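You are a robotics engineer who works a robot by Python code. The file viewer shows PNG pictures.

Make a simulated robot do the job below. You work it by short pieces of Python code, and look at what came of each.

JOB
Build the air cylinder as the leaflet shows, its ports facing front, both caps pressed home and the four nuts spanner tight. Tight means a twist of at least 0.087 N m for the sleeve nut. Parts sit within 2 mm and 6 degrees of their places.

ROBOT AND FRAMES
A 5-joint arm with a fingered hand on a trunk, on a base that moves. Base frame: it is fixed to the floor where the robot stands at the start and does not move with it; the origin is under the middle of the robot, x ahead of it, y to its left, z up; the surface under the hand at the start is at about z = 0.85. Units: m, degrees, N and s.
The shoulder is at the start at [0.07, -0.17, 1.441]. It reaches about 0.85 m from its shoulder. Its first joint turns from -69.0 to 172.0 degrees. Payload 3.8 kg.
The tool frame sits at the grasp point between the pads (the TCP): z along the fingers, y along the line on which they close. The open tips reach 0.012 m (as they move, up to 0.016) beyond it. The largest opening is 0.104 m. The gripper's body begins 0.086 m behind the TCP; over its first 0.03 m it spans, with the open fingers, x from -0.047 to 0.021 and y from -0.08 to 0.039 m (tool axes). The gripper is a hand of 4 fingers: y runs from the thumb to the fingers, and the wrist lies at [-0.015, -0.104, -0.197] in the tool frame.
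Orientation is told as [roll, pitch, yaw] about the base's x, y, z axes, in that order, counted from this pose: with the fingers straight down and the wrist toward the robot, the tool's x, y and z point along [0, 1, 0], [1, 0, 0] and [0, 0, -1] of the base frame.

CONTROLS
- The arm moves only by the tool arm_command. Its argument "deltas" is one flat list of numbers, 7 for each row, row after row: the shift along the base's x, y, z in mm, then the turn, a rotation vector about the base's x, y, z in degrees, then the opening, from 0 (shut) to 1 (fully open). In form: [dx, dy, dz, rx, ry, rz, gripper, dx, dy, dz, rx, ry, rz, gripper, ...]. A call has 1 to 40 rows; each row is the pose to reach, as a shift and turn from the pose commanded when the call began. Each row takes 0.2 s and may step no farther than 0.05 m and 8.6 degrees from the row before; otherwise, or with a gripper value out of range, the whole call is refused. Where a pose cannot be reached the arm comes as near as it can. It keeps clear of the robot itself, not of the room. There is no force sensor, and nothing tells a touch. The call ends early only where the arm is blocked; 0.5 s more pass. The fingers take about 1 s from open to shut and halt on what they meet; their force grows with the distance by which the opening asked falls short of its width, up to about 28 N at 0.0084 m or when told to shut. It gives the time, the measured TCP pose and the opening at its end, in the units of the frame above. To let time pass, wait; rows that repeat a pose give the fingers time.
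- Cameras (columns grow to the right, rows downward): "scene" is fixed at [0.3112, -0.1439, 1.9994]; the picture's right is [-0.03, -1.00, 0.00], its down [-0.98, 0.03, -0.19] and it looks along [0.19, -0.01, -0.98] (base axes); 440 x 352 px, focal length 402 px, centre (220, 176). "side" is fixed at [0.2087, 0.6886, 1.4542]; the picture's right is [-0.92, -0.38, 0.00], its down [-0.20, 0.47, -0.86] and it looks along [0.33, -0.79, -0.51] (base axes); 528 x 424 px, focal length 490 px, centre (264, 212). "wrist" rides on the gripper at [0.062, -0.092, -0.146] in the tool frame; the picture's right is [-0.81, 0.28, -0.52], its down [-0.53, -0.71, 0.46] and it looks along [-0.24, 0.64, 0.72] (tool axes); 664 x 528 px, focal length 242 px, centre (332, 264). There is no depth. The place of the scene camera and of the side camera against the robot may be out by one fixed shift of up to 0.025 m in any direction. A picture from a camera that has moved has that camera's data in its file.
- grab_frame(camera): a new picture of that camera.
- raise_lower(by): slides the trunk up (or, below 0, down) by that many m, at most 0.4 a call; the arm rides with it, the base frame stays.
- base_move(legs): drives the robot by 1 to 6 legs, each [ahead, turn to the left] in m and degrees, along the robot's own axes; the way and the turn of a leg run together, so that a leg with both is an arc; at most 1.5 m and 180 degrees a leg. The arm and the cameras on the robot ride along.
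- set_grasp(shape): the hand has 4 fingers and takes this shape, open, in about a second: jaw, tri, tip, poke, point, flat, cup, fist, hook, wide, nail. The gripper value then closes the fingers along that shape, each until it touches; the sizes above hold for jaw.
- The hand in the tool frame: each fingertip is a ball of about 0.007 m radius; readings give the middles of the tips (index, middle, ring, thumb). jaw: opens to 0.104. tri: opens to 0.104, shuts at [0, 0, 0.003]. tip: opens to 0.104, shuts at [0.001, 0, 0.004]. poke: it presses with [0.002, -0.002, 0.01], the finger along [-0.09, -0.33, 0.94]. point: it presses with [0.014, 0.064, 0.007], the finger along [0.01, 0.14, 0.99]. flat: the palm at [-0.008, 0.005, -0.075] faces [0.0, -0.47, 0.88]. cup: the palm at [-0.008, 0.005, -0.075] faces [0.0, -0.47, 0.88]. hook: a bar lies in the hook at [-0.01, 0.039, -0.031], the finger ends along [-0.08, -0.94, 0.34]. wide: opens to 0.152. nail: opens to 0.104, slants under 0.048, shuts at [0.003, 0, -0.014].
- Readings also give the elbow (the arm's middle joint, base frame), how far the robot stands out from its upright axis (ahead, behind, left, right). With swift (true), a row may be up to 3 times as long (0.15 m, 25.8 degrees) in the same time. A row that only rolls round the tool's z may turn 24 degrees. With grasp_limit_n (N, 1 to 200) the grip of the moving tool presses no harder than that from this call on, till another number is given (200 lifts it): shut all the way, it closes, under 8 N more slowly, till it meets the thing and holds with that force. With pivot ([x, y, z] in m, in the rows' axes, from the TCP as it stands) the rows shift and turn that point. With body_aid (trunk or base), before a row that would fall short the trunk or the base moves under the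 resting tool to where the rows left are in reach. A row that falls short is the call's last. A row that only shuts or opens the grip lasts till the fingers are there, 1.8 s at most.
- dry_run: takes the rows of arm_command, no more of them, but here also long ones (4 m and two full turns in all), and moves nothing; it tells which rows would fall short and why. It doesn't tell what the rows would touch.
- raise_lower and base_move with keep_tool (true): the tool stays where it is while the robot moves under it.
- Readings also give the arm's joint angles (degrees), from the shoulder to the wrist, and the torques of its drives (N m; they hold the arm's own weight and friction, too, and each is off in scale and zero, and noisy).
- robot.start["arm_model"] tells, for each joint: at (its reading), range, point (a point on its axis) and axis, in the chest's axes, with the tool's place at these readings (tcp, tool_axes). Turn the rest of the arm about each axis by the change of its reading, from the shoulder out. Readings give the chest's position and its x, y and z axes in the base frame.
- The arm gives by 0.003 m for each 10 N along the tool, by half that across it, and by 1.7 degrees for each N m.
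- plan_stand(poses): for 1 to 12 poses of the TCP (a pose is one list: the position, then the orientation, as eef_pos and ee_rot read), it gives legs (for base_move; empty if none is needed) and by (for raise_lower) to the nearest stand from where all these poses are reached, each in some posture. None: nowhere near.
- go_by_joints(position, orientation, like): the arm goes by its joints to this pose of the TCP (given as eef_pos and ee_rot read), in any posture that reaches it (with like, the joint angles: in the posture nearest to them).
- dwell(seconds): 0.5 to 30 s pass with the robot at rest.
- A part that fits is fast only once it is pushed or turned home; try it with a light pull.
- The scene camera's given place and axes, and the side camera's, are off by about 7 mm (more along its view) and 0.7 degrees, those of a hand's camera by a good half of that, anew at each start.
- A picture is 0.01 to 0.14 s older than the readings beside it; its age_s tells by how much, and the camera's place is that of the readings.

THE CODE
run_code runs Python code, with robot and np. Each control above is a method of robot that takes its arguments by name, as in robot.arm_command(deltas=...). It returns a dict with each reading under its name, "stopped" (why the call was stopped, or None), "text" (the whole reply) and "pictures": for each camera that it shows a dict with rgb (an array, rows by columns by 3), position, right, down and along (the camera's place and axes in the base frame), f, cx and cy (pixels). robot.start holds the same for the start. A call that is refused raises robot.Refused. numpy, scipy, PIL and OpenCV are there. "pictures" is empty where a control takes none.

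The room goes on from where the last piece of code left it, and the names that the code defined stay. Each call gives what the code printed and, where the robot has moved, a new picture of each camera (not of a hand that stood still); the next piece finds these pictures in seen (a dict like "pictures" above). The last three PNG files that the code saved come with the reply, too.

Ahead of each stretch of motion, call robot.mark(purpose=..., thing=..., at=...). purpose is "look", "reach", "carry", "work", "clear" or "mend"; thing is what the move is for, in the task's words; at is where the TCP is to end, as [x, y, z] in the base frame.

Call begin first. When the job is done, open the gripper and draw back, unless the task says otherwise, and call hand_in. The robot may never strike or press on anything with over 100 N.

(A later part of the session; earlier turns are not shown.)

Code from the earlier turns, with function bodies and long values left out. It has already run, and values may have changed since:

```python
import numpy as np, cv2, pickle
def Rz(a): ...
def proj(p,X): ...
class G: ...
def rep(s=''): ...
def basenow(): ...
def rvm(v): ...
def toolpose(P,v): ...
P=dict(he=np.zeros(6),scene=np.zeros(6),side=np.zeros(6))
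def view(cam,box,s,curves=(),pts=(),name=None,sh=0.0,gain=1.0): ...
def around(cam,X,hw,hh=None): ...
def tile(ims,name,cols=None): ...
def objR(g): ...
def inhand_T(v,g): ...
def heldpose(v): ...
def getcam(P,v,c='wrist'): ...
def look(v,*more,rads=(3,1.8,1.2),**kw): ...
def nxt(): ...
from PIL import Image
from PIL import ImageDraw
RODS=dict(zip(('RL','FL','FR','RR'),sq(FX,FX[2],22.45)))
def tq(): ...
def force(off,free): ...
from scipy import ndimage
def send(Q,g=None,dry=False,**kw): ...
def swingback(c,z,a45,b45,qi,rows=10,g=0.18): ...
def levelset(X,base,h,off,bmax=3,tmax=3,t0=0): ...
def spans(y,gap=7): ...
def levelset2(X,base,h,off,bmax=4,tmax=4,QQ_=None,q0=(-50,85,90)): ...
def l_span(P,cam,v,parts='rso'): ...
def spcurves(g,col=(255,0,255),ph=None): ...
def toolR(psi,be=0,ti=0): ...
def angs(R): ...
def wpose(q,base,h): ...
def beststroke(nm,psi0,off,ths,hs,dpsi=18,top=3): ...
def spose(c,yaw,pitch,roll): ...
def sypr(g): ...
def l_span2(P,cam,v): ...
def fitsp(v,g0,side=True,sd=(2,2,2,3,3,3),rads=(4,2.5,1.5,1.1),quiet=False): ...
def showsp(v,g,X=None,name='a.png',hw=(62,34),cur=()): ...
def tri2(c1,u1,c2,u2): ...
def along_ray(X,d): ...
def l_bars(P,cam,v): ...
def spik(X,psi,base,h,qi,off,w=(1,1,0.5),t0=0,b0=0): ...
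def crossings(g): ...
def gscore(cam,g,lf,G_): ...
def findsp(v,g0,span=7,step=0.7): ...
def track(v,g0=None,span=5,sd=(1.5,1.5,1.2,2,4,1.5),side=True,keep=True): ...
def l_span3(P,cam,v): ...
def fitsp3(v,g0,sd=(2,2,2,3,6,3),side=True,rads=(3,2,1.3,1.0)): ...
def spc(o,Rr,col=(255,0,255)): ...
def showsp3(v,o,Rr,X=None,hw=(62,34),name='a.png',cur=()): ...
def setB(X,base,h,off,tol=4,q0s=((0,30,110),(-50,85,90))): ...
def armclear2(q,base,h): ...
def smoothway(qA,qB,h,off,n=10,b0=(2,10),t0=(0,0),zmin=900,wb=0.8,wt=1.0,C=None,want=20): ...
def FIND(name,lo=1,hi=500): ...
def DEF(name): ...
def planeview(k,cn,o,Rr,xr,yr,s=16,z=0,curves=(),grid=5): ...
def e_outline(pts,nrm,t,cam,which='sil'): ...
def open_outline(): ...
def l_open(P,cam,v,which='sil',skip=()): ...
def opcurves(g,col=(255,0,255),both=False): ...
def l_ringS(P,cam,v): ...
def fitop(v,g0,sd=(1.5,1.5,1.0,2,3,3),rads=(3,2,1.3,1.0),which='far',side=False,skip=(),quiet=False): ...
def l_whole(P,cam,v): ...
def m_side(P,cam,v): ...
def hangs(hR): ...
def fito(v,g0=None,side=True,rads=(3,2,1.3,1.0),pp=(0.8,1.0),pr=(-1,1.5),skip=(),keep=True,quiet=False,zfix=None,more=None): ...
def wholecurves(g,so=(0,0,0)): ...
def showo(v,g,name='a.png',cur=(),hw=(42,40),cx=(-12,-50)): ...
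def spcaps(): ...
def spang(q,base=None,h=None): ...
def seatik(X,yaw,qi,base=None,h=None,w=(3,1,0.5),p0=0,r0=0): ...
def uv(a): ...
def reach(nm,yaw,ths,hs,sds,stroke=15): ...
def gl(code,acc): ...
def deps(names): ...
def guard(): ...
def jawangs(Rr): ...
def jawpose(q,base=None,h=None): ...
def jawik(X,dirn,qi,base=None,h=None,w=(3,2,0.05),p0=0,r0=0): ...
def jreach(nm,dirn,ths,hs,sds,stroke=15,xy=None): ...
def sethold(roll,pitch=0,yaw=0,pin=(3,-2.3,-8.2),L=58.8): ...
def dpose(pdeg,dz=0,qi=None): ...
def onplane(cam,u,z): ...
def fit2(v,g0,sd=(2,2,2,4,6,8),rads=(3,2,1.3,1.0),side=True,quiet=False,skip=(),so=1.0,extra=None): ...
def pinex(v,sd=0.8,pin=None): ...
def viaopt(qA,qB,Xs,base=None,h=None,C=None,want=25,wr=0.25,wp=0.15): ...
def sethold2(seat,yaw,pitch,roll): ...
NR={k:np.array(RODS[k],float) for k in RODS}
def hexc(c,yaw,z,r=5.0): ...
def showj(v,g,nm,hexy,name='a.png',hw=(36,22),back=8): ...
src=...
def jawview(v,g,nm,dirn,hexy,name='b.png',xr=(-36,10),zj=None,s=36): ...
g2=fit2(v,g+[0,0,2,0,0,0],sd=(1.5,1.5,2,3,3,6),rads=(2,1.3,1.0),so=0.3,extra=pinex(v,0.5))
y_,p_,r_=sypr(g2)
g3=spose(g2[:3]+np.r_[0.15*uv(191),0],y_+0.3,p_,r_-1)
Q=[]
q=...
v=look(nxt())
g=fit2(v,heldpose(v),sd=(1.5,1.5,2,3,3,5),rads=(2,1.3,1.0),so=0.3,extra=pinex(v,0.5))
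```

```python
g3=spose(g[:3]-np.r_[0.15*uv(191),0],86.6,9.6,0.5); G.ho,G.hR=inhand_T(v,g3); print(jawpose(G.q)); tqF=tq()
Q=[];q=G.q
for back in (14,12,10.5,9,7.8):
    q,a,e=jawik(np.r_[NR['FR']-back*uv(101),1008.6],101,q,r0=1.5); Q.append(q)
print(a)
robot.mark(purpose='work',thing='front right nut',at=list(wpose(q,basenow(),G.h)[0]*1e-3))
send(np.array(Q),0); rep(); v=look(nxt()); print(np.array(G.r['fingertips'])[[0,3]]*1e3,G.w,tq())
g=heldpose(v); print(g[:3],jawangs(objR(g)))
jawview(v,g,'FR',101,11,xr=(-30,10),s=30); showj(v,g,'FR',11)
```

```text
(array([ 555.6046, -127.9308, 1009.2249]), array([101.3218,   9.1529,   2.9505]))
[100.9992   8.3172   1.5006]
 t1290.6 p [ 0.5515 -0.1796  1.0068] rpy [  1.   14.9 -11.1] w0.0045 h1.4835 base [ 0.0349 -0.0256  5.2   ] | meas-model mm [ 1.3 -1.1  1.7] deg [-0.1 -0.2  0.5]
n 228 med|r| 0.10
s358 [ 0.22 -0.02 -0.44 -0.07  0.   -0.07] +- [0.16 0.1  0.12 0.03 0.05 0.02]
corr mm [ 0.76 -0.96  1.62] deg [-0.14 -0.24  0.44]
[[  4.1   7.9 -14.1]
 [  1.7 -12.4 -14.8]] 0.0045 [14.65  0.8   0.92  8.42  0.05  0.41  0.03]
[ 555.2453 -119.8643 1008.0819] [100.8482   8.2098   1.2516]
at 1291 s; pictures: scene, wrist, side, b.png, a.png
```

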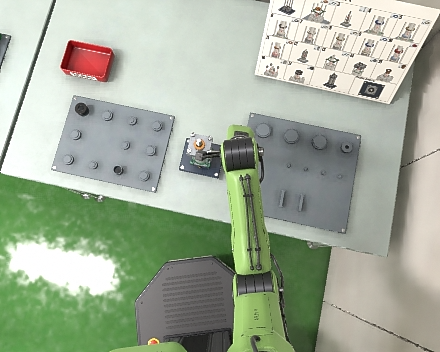

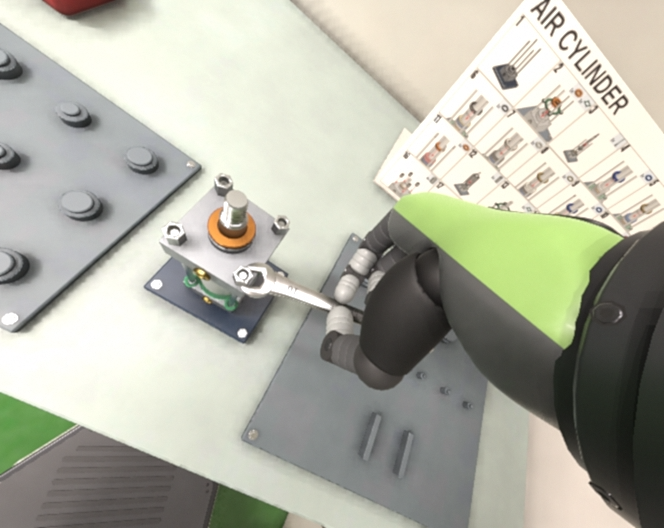

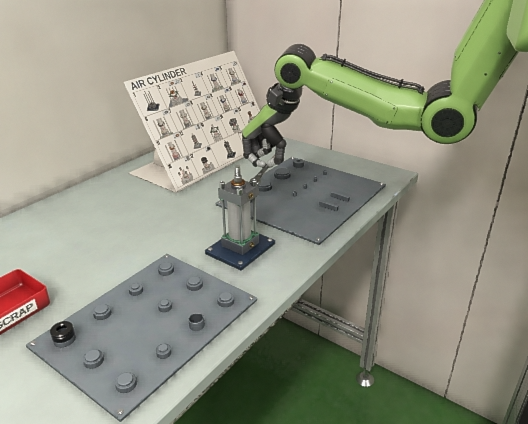

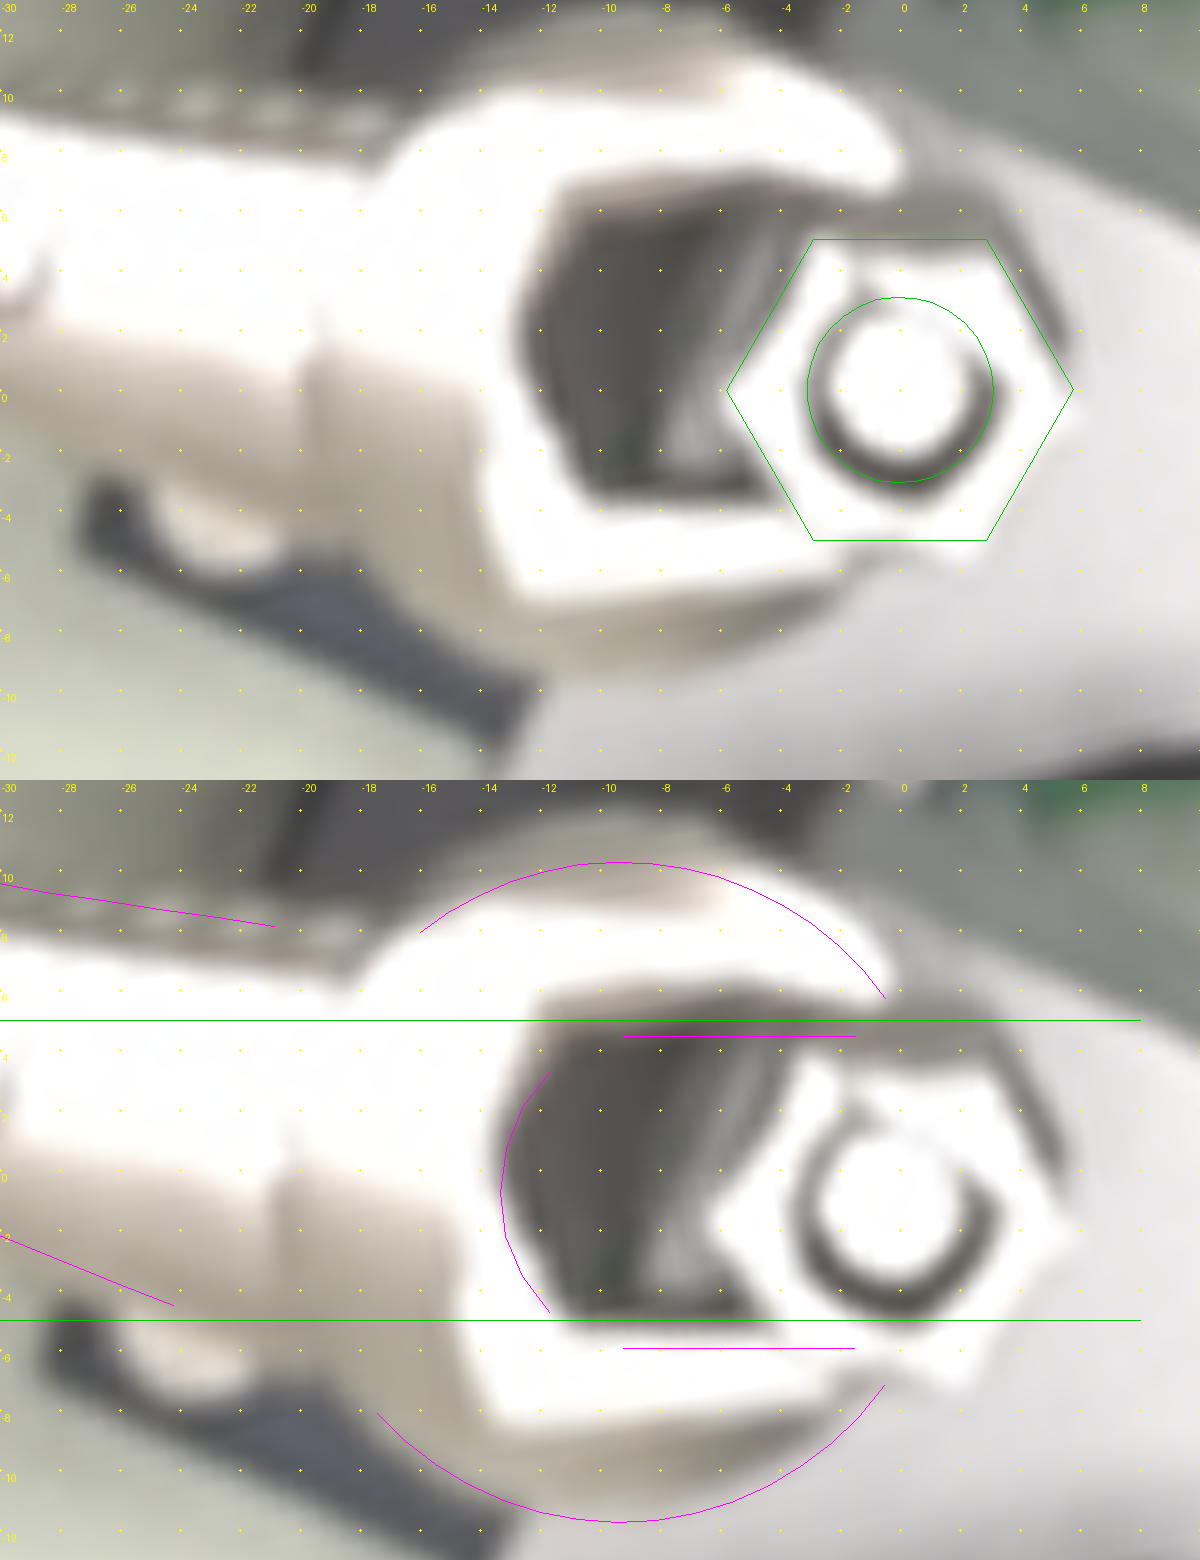

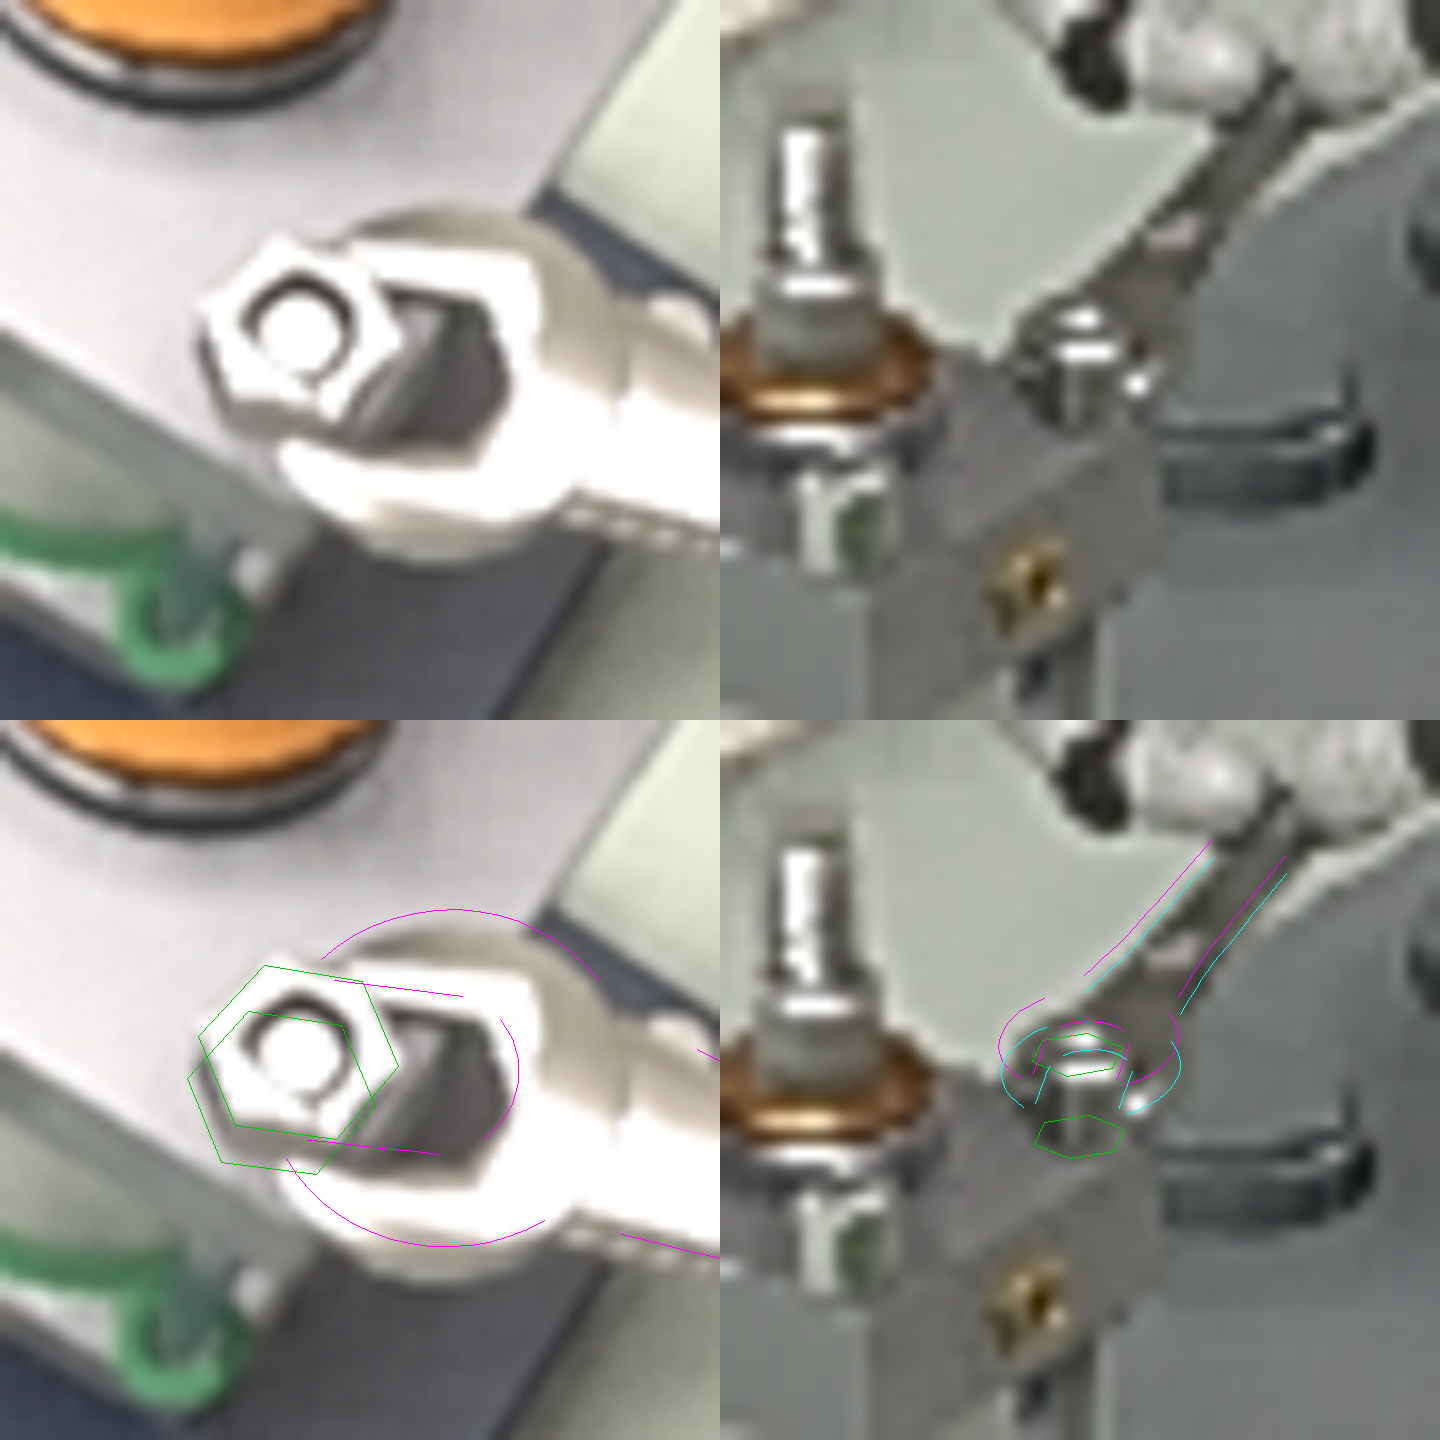

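```python
Q=[];q=G.q
for back in (6,4,2.3,1.2,0.7):
    q,a,e=jawik(np.r_[NR['FR']-back*uv(101),1008.4],101,q,r0=1.5); Q.append(q)
send(np.array(Q),0); v=look(nxt()); tqF=tq(); print(np.array(G.r['fingertips'])[[0,3]]*1e3,G.w,tqF); va=v
g=heldpose(v); print(g[:3],jawangs(objR(g)))
def nutview(v,nm,dirn,hexy,z=1013.3,xr=(-32,10),s=20):
    o=np.r_[NR[nm],0]; Rr=Rz(dirn); loc=lambda X:(np.array(X)-o)@Rr
    im=planeview(v,'wrist',o,Rr,xr,(-15,15),s=s,z=z,curves=[(loc(hexc(NR[nm],hexy,0,r=7.5)),(0,200,0))],grid=5); ImageDraw.Draw(im).text((30,20),v,fill=(255,0,0)); return im
tile([nutview(v,'FR',101,11)],'b.png',cols=1); showj(v,g,'FR',11)
```

```text
n 231 med|r| 0.12
s359 [ 0.05 -0.42 -0.91 -0.06 -0.01 -0.  ] +- [0.16 0.1  0.12 0.03 0.05 0.02]
corr mm [ 0.99 -0.87  1.64] deg [-0.17 -0.19  0.52]
[[  4.1   7.9 -14.1]
 [  1.7 -12.4 -14.8]] 0.0046 [15.38 -0.21  1.23  8.59  0.08  0.32  0.1 ]
[ 553.3112 -112.7668 1008.3877] [101.0754   7.4764   1.5508]
at 1292 s; pictures: scene, wrist, side, b.png, a.png
```

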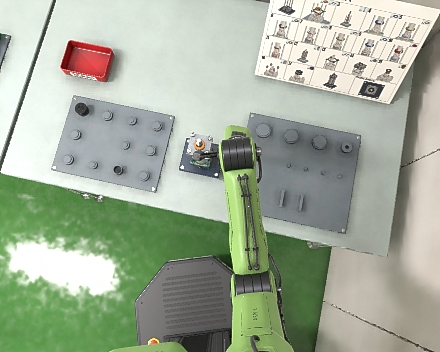

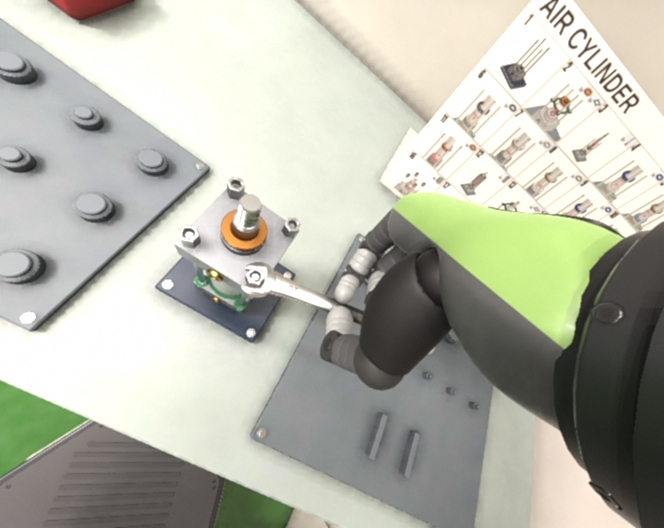

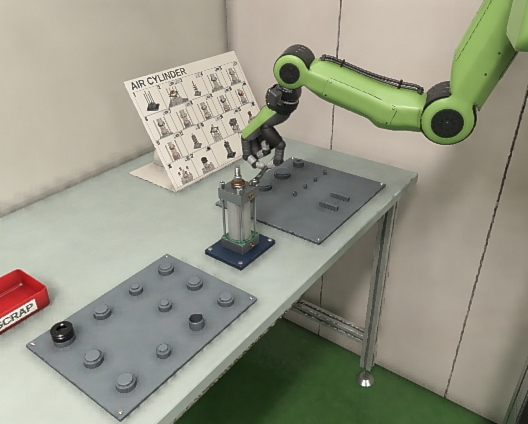

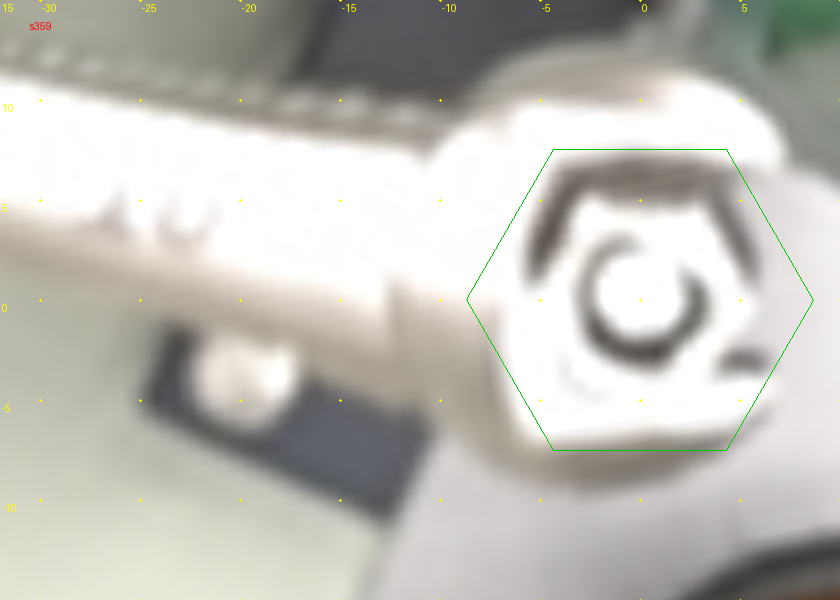

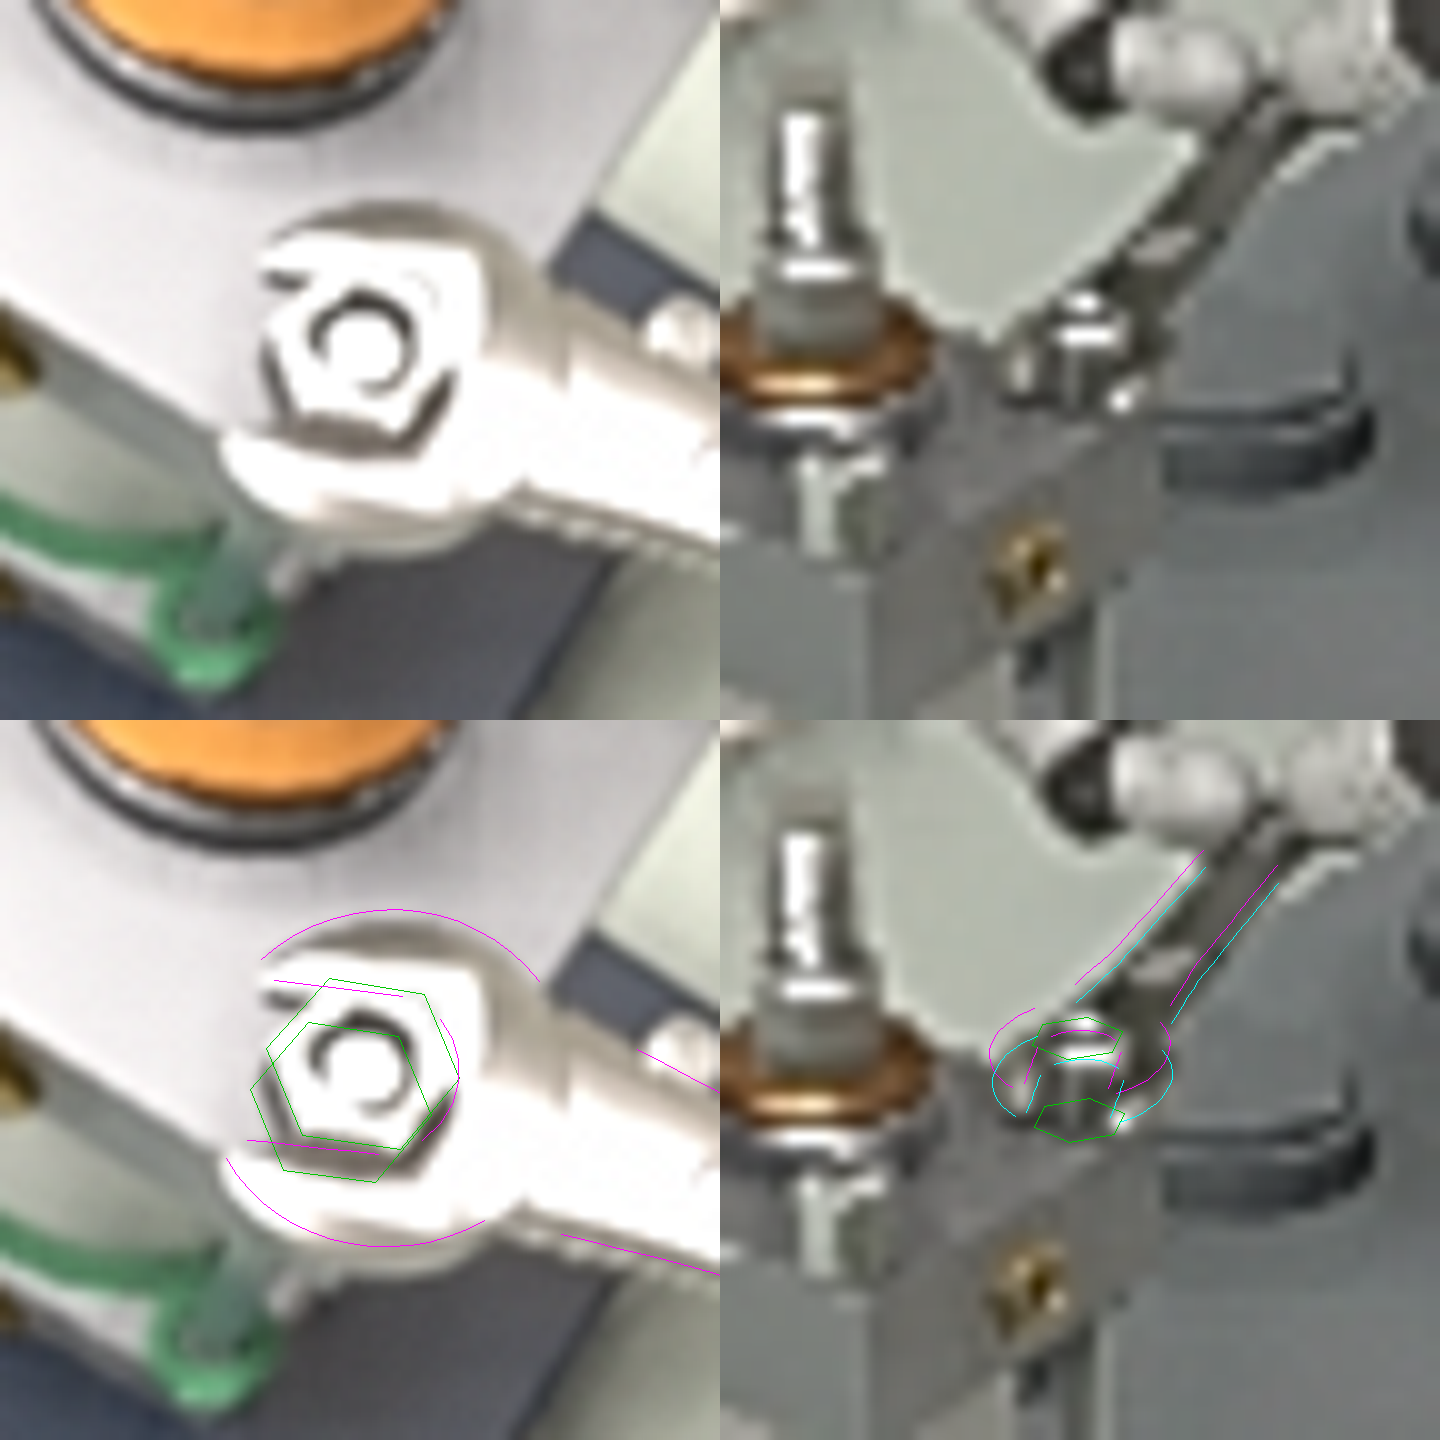

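```python
src='''
def shaftaz(v,nm,z0,slope,az0):
    """azimuth of the shaft from its two edges in the hand picture (plane through the nut at z0, sloping up to the hand)"""
    cam=getcam(P,v); a=ndimage.gaussian_filter(cam['rgb'].astype(float).mean(2),0.4); Rr=Rz(az0)@rvm(np.array([0,slope,0.])); o=np.r_[NR[nm],z0]
    xs=np.arange(-48,-16,1.0); ys=np.arange(-14,12,0.1); L=np.stack(list(np.meshgrid(xs,ys,indexing='ij'))+[np.zeros((len(xs),len(ys)))],-1)
    u=proj(cam,(o+L.reshape(-1,3)@Rr.T)*1e-3)-0.5; return ndimage.map_coordinates(a,u[:,::-1].T,order=1).reshape(len(xs),len(ys)),ys
def patchshift(k0,k1,Xt,hw=9):
    """shift (px) of a patch of the hand picture round the tool point Xt"""
    c0=getcam(P,k0); p,R=toolpose(P,k0); u=proj(c0,p+R@np.array(Xt)*1e-3); A=c0['rgb'].astype(np.float32).mean(2); B=getcam(P,k1)['rgb'].astype(np.float32).mean(2)
    T=cv2.getRectSubPix(A,(2*hw+1,2*hw+1),tuple(map(float,u-0.5))); T=(T-T.mean())/T.std()
    def f(d): S=cv2.getRectSubPix(B,(2*hw+1,2*hw+1),tuple(map(float,u-0.5+d))); return (((S-S.mean())/S.std()-T)**2).mean()
    best=min((f(np.array([i,j])),i,j) for i in range(-7,8) for j in range(-7,8)); d=np.array(best[1:],float)
    for st in (0.5,0.25,0.1,0.05): d=np.array(min((f(d+st*np.array([i,j])),*(d+st*np.array([i,j]))) for i in (-2,-1,0,1,2) for j in (-2,-1,0,1,2))[1:])
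    ey=(proj(c0,p+R@(np.array(Xt)+[0,1,0])*1e-3)-u); return round(float(d@ey/(ey@ey)),2)
def gauge(k0,k1): return 'index dy %.2f thumb dy %.2f mm'%(patchshift(k0,k1,(4,9,-15),10),patchshift(k0,k1,(2,-14,-16),10))
def stroke(nm,dirs,z=1008.4,back=0.7,r0=1.5):
    Q=[];q=G.q
    for d in dirs:
        q,a,e=jawik(np.r_[NR[nm]-back*uv(d),z],d,q,r0=r0,w=(3,1,0.15),p0=jawpose(G.q)[1][1]); Q.append(q); assert e<0.3
    return np.array(Q),a
'''
open('lib71.py','w').write(src); exec(src)
Q,a=stroke('FR',(99.5,98,96.5,95)); print(a)
send(Q,0); v=look(nxt()); print(np.array(G.r['fingertips'])[[0,3]]*1e3,G.w,tq(),tq()-tqF,force(np.array([3,-2.5,-9.]),tqF).round(1)); print(gauge(va,v))
g=heldpose(v); print(g[:3],jawangs(objR(g)))
tile([nutview(k,'FR',101,11,xr=(-55,10),s=14) for k in (va,v)],'b.png',cols=2)
```

```text
[95.0018  5.3855  1.4999]
n 220 med|r| 0.11
s360 [ 0.48 -0.7  -0.32 -0.1  -0.03  0.1 ] +- [0.18 0.11 0.12 0.03 0.06 0.02]
corr mm [ 0.73 -0.57  1.32] deg [-0.18 -0.28  0.57]
[[  4.1   7.9 -14.1]
 [  1.7 -12.4 -14.8]] 0.0046 [14.67  1.42  1.47  8.33  0.05  0.22  0.04] [-0.71  1.63  0.24 -0.26 -0.03 -0.1  -0.06] [-0.1 -2.9 -0.6]
index dy -0.08 thumb dy -0.03 mm
[ 552.7739 -112.4918 1008.0858] [95.0578  5.4049  1.4194]
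at 1293 s; pictures: scene, wrist, side, b.png
```

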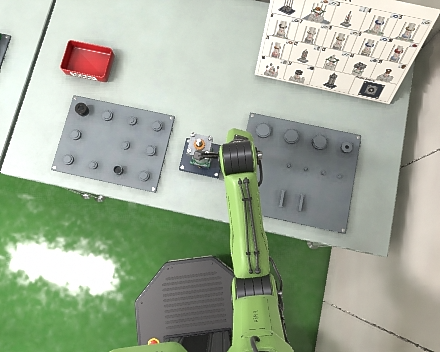

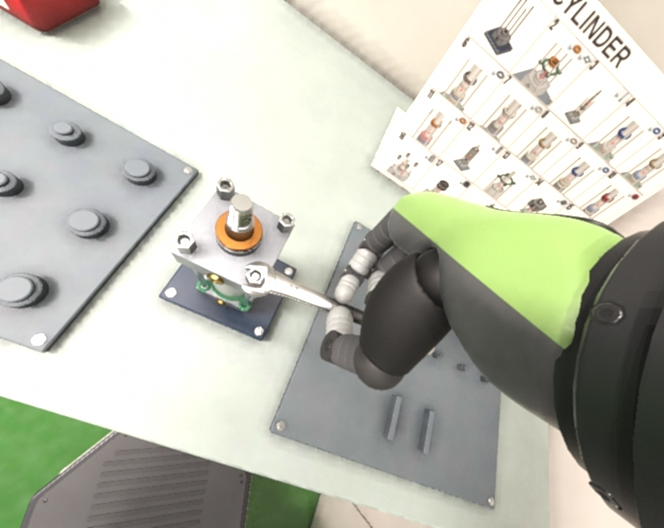

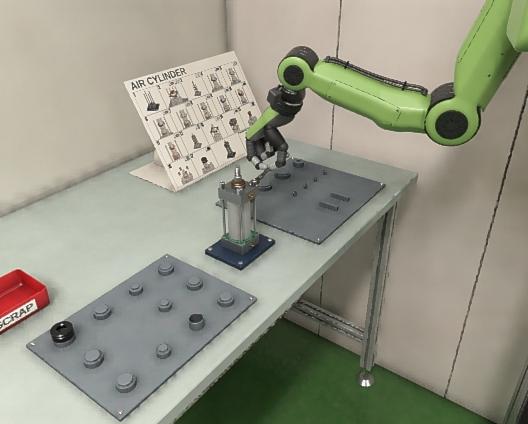

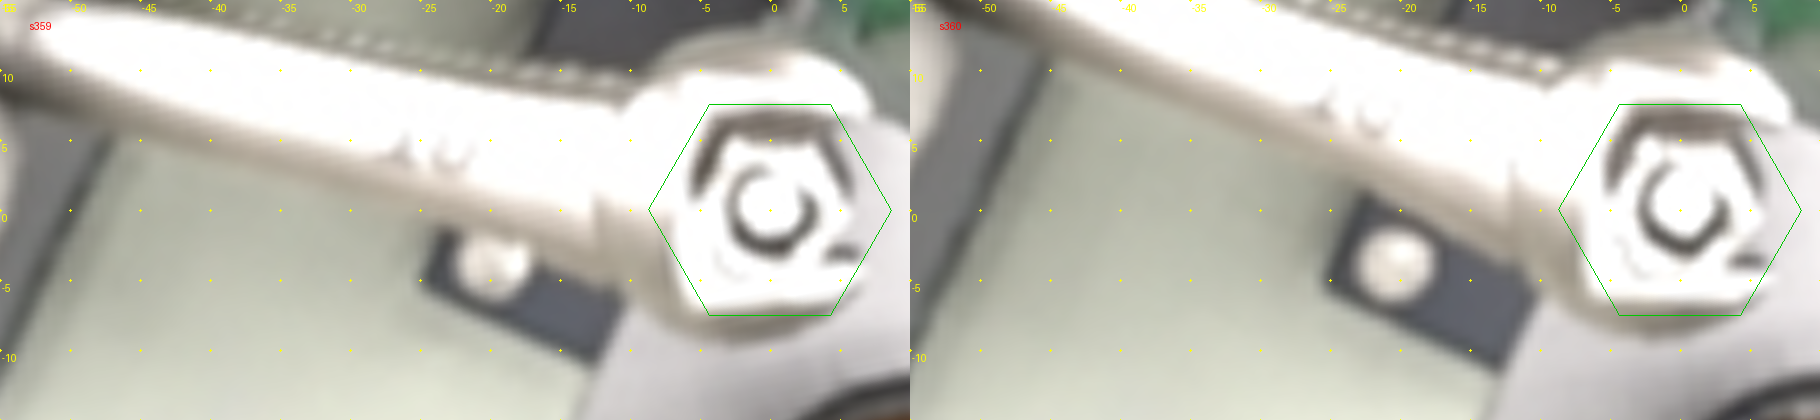

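```python
def stepto(nm,dirs,ref,tq0,dirn,hexy,**kw):
    Q,a=stroke(nm,dirs,**kw); send(Q,0); v=look(nxt(),verbose=False) if False else look(nxt())
    print('cmd',a.round(1),'w',G.w,'dtq',(tq()-tq0).round(2),'F',force(np.array([3,-2.5,-9.]),tq0).round(1),gauge(ref,v)); g=heldpose(v); print('held',g[:3].round(1),jawangs(objR(g)).round(1))
    tile([nutview(k,nm,dirn,hexy,xr=(-55,10),s=14) for k in (ref,v)],'b.png',cols=2); return v
tqF=0.5*(tqF+tq())
v=stepto('FR',(93.5,92,91),va,tqF,101,11)
```

```text
n 222 med|r| 0.11
s361 [ 0.46  0.45 -0.62 -0.04 -0.   -0.01] +- [0.17 0.1  0.13 0.03 0.05 0.02]
corr mm [ 0.57 -0.7   1.87] deg [-0.24  0.07  0.6 ]
cmd [91.   4.   1.5] w 0.0046 dtq [-0.55  1.16 -0.12 -0.83  0.02  0.02 -0.16] F [ 0.9 -2.6 -2.5] index dy -0.31 thumb dy -0.04 mm
held [ 552.9 -112.9 1008.8] [91.   4.1  1.8]
at 1294 s; pictures: scene, wrist, side, b.png
```

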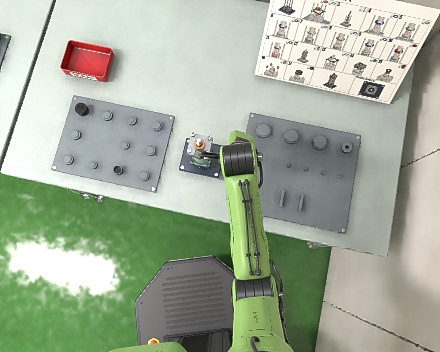

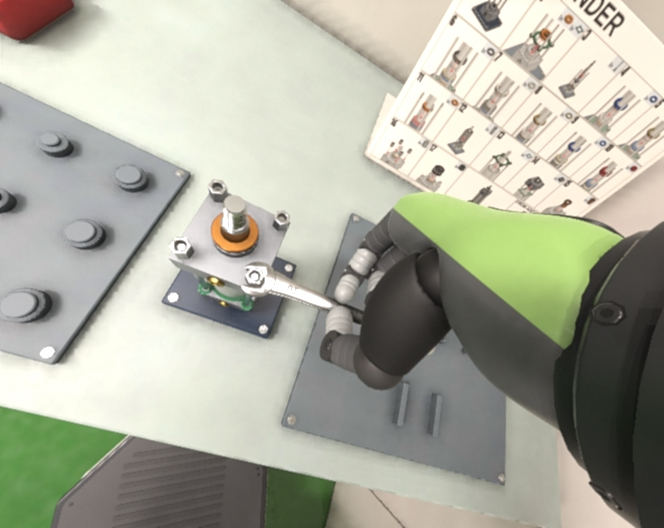

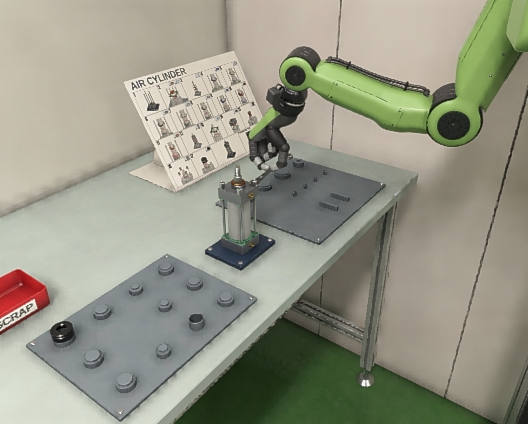

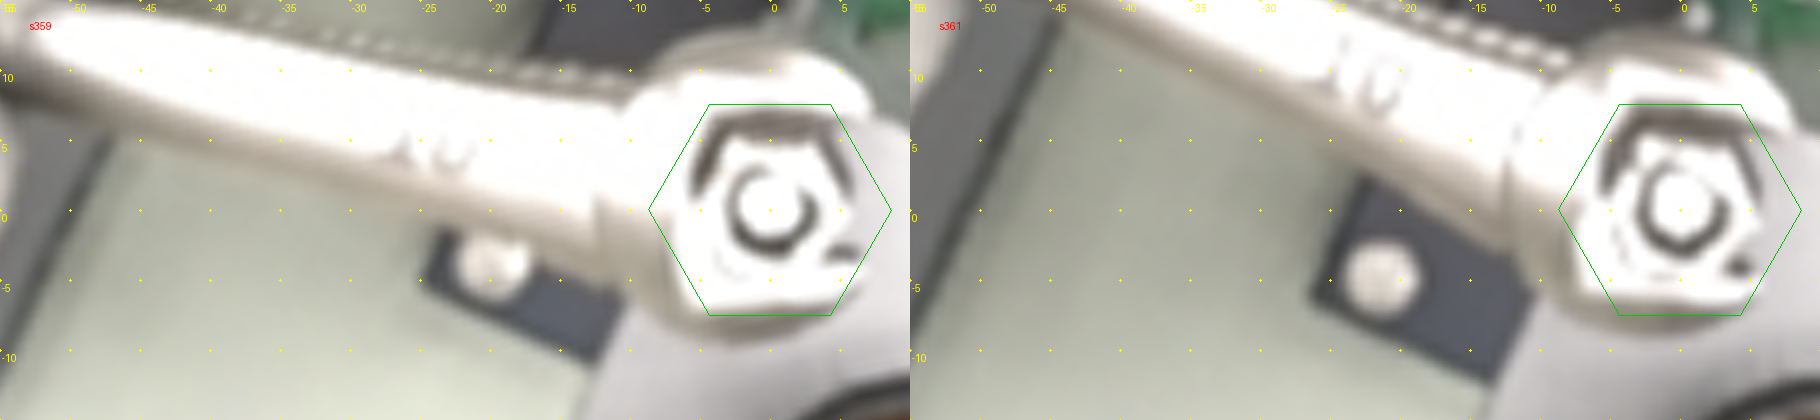

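```python
def nv2(k,nm,dirn,hexy,s=24):
    return nutview(k,nm,dirn,hexy,xr=(-16,14),s=s)
def handview(k,s=6):
    p,R=toolpose(P,k); c=getcam(P,k); return view(c,[232,240,382,360],s,sh=0.4)
def stepto(nm,dirs,ref,tq0,dirn,hexy,**kw):
    Q,a=stroke(nm,dirs,**kw); send(Q,0); v=look(nxt())
    print('cmd',a.round(1),'w',G.w,'dtq',(tq()-tq0).round(2),'F',force(np.array([3,-2.5,-9.]),tq0).round(1),gauge(ref,v)); g=heldpose(v); print('held',g[:3].round(1),jawangs(objR(g)).round(1))
    tile([handview(ref),handview(v),nv2(ref,nm,dirn,hexy),nv2(v,nm,dirn,hexy)],'b.png',cols=2); return v
v=stepto('FR',(89.5,88,86.8,86),va,tqF,101,11)
```

```text
n 209 med|r| 0.12
s362 [ 0.01 -0.04 -0.37 -0.1  -0.03  0.01] +- [0.17 0.11 0.14 0.03 0.05 0.02]
corr mm [ 0.96 -1.07  1.61] deg [-0.21 -0.07  0.46]
cmd [86.   2.2  1.5] w 0.0046 dtq [-2.19  1.18 -0.01 -0.64 -0.01 -0.1  -0.11] F [ 0.1 -2.4 -2.5] index dy -0.36 thumb dy -0.06 mm
held [ 553.5 -113.2 1008.2] [85.9  2.2  1.4]
at 1295 s; pictures: scene, wrist, side, b.png
```

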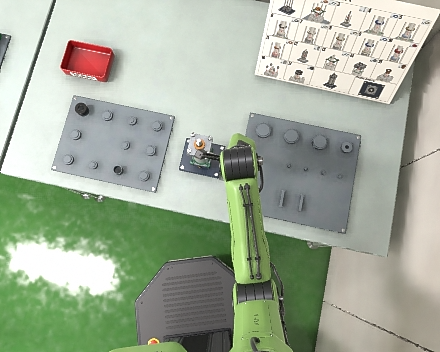

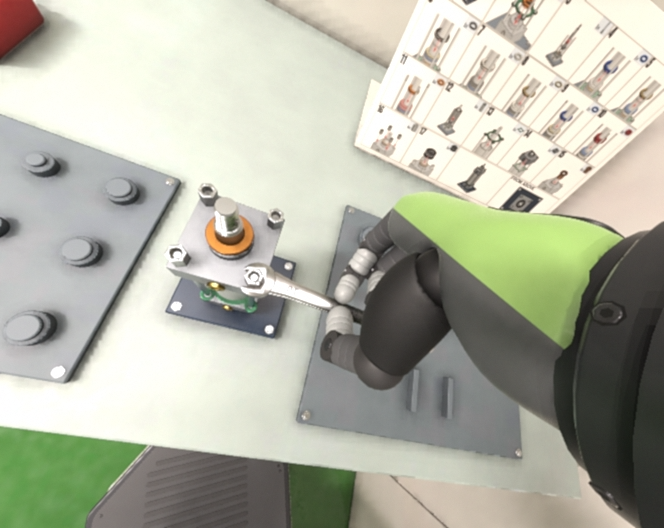

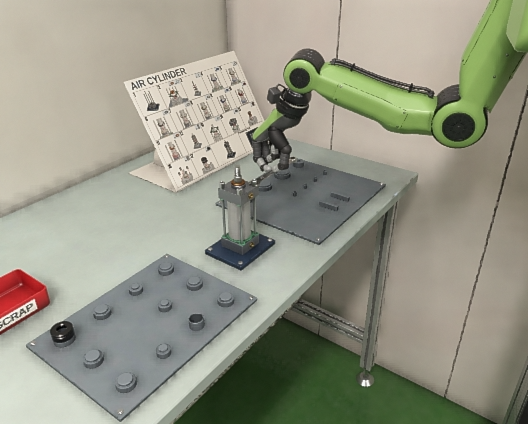

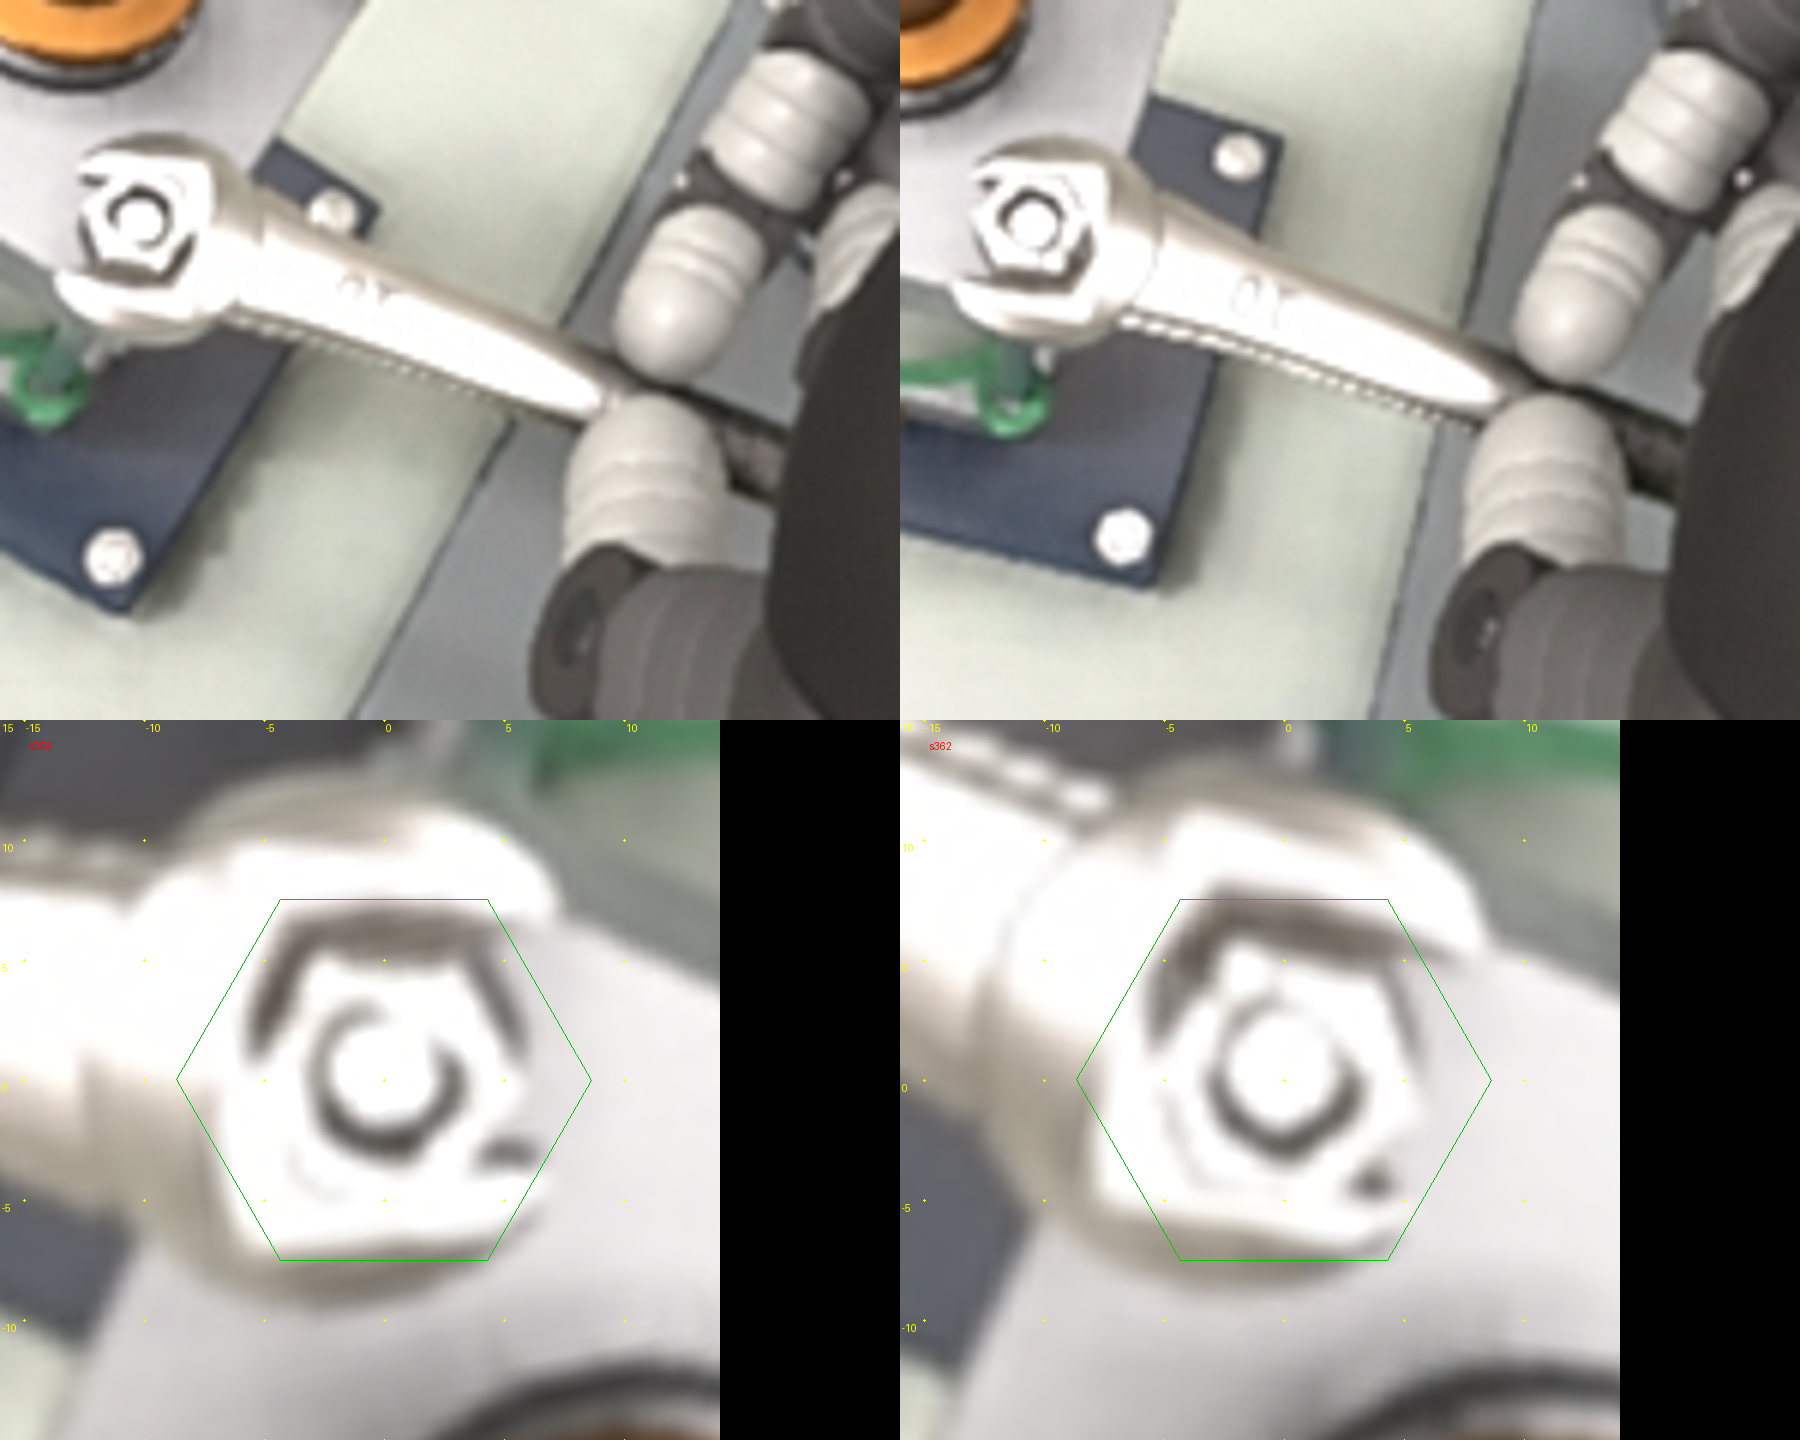

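```python
vb=v
v=stepto('FR',(84.5,82.5,80.5,79,78),va,tqF,101,11,back=0.3)
```

```text
n 200 med|r| 0.16
s363 [ 0.82 -1.07  0.14 -0.17 -0.11  0.13] +- [0.19 0.12 0.2  0.04 0.06 0.02]
corr mm [ 0.69 -1.04  1.89] deg [-0.23  0.09  0.42]
cmd [78.  -1.   1.5] w 0.0049 dtq [-3.02 -0.8  -0.06 -0.28  0.02  0.02 -0.03] F [ 0.2  1.6 -2.5] index dy -0.38 thumb dy -0.08 mm
held [ 552.8 -112.4 1008.6] [78.  -0.9  1.7]
at 1297 s; pictures: scene, wrist, side, b.png
```

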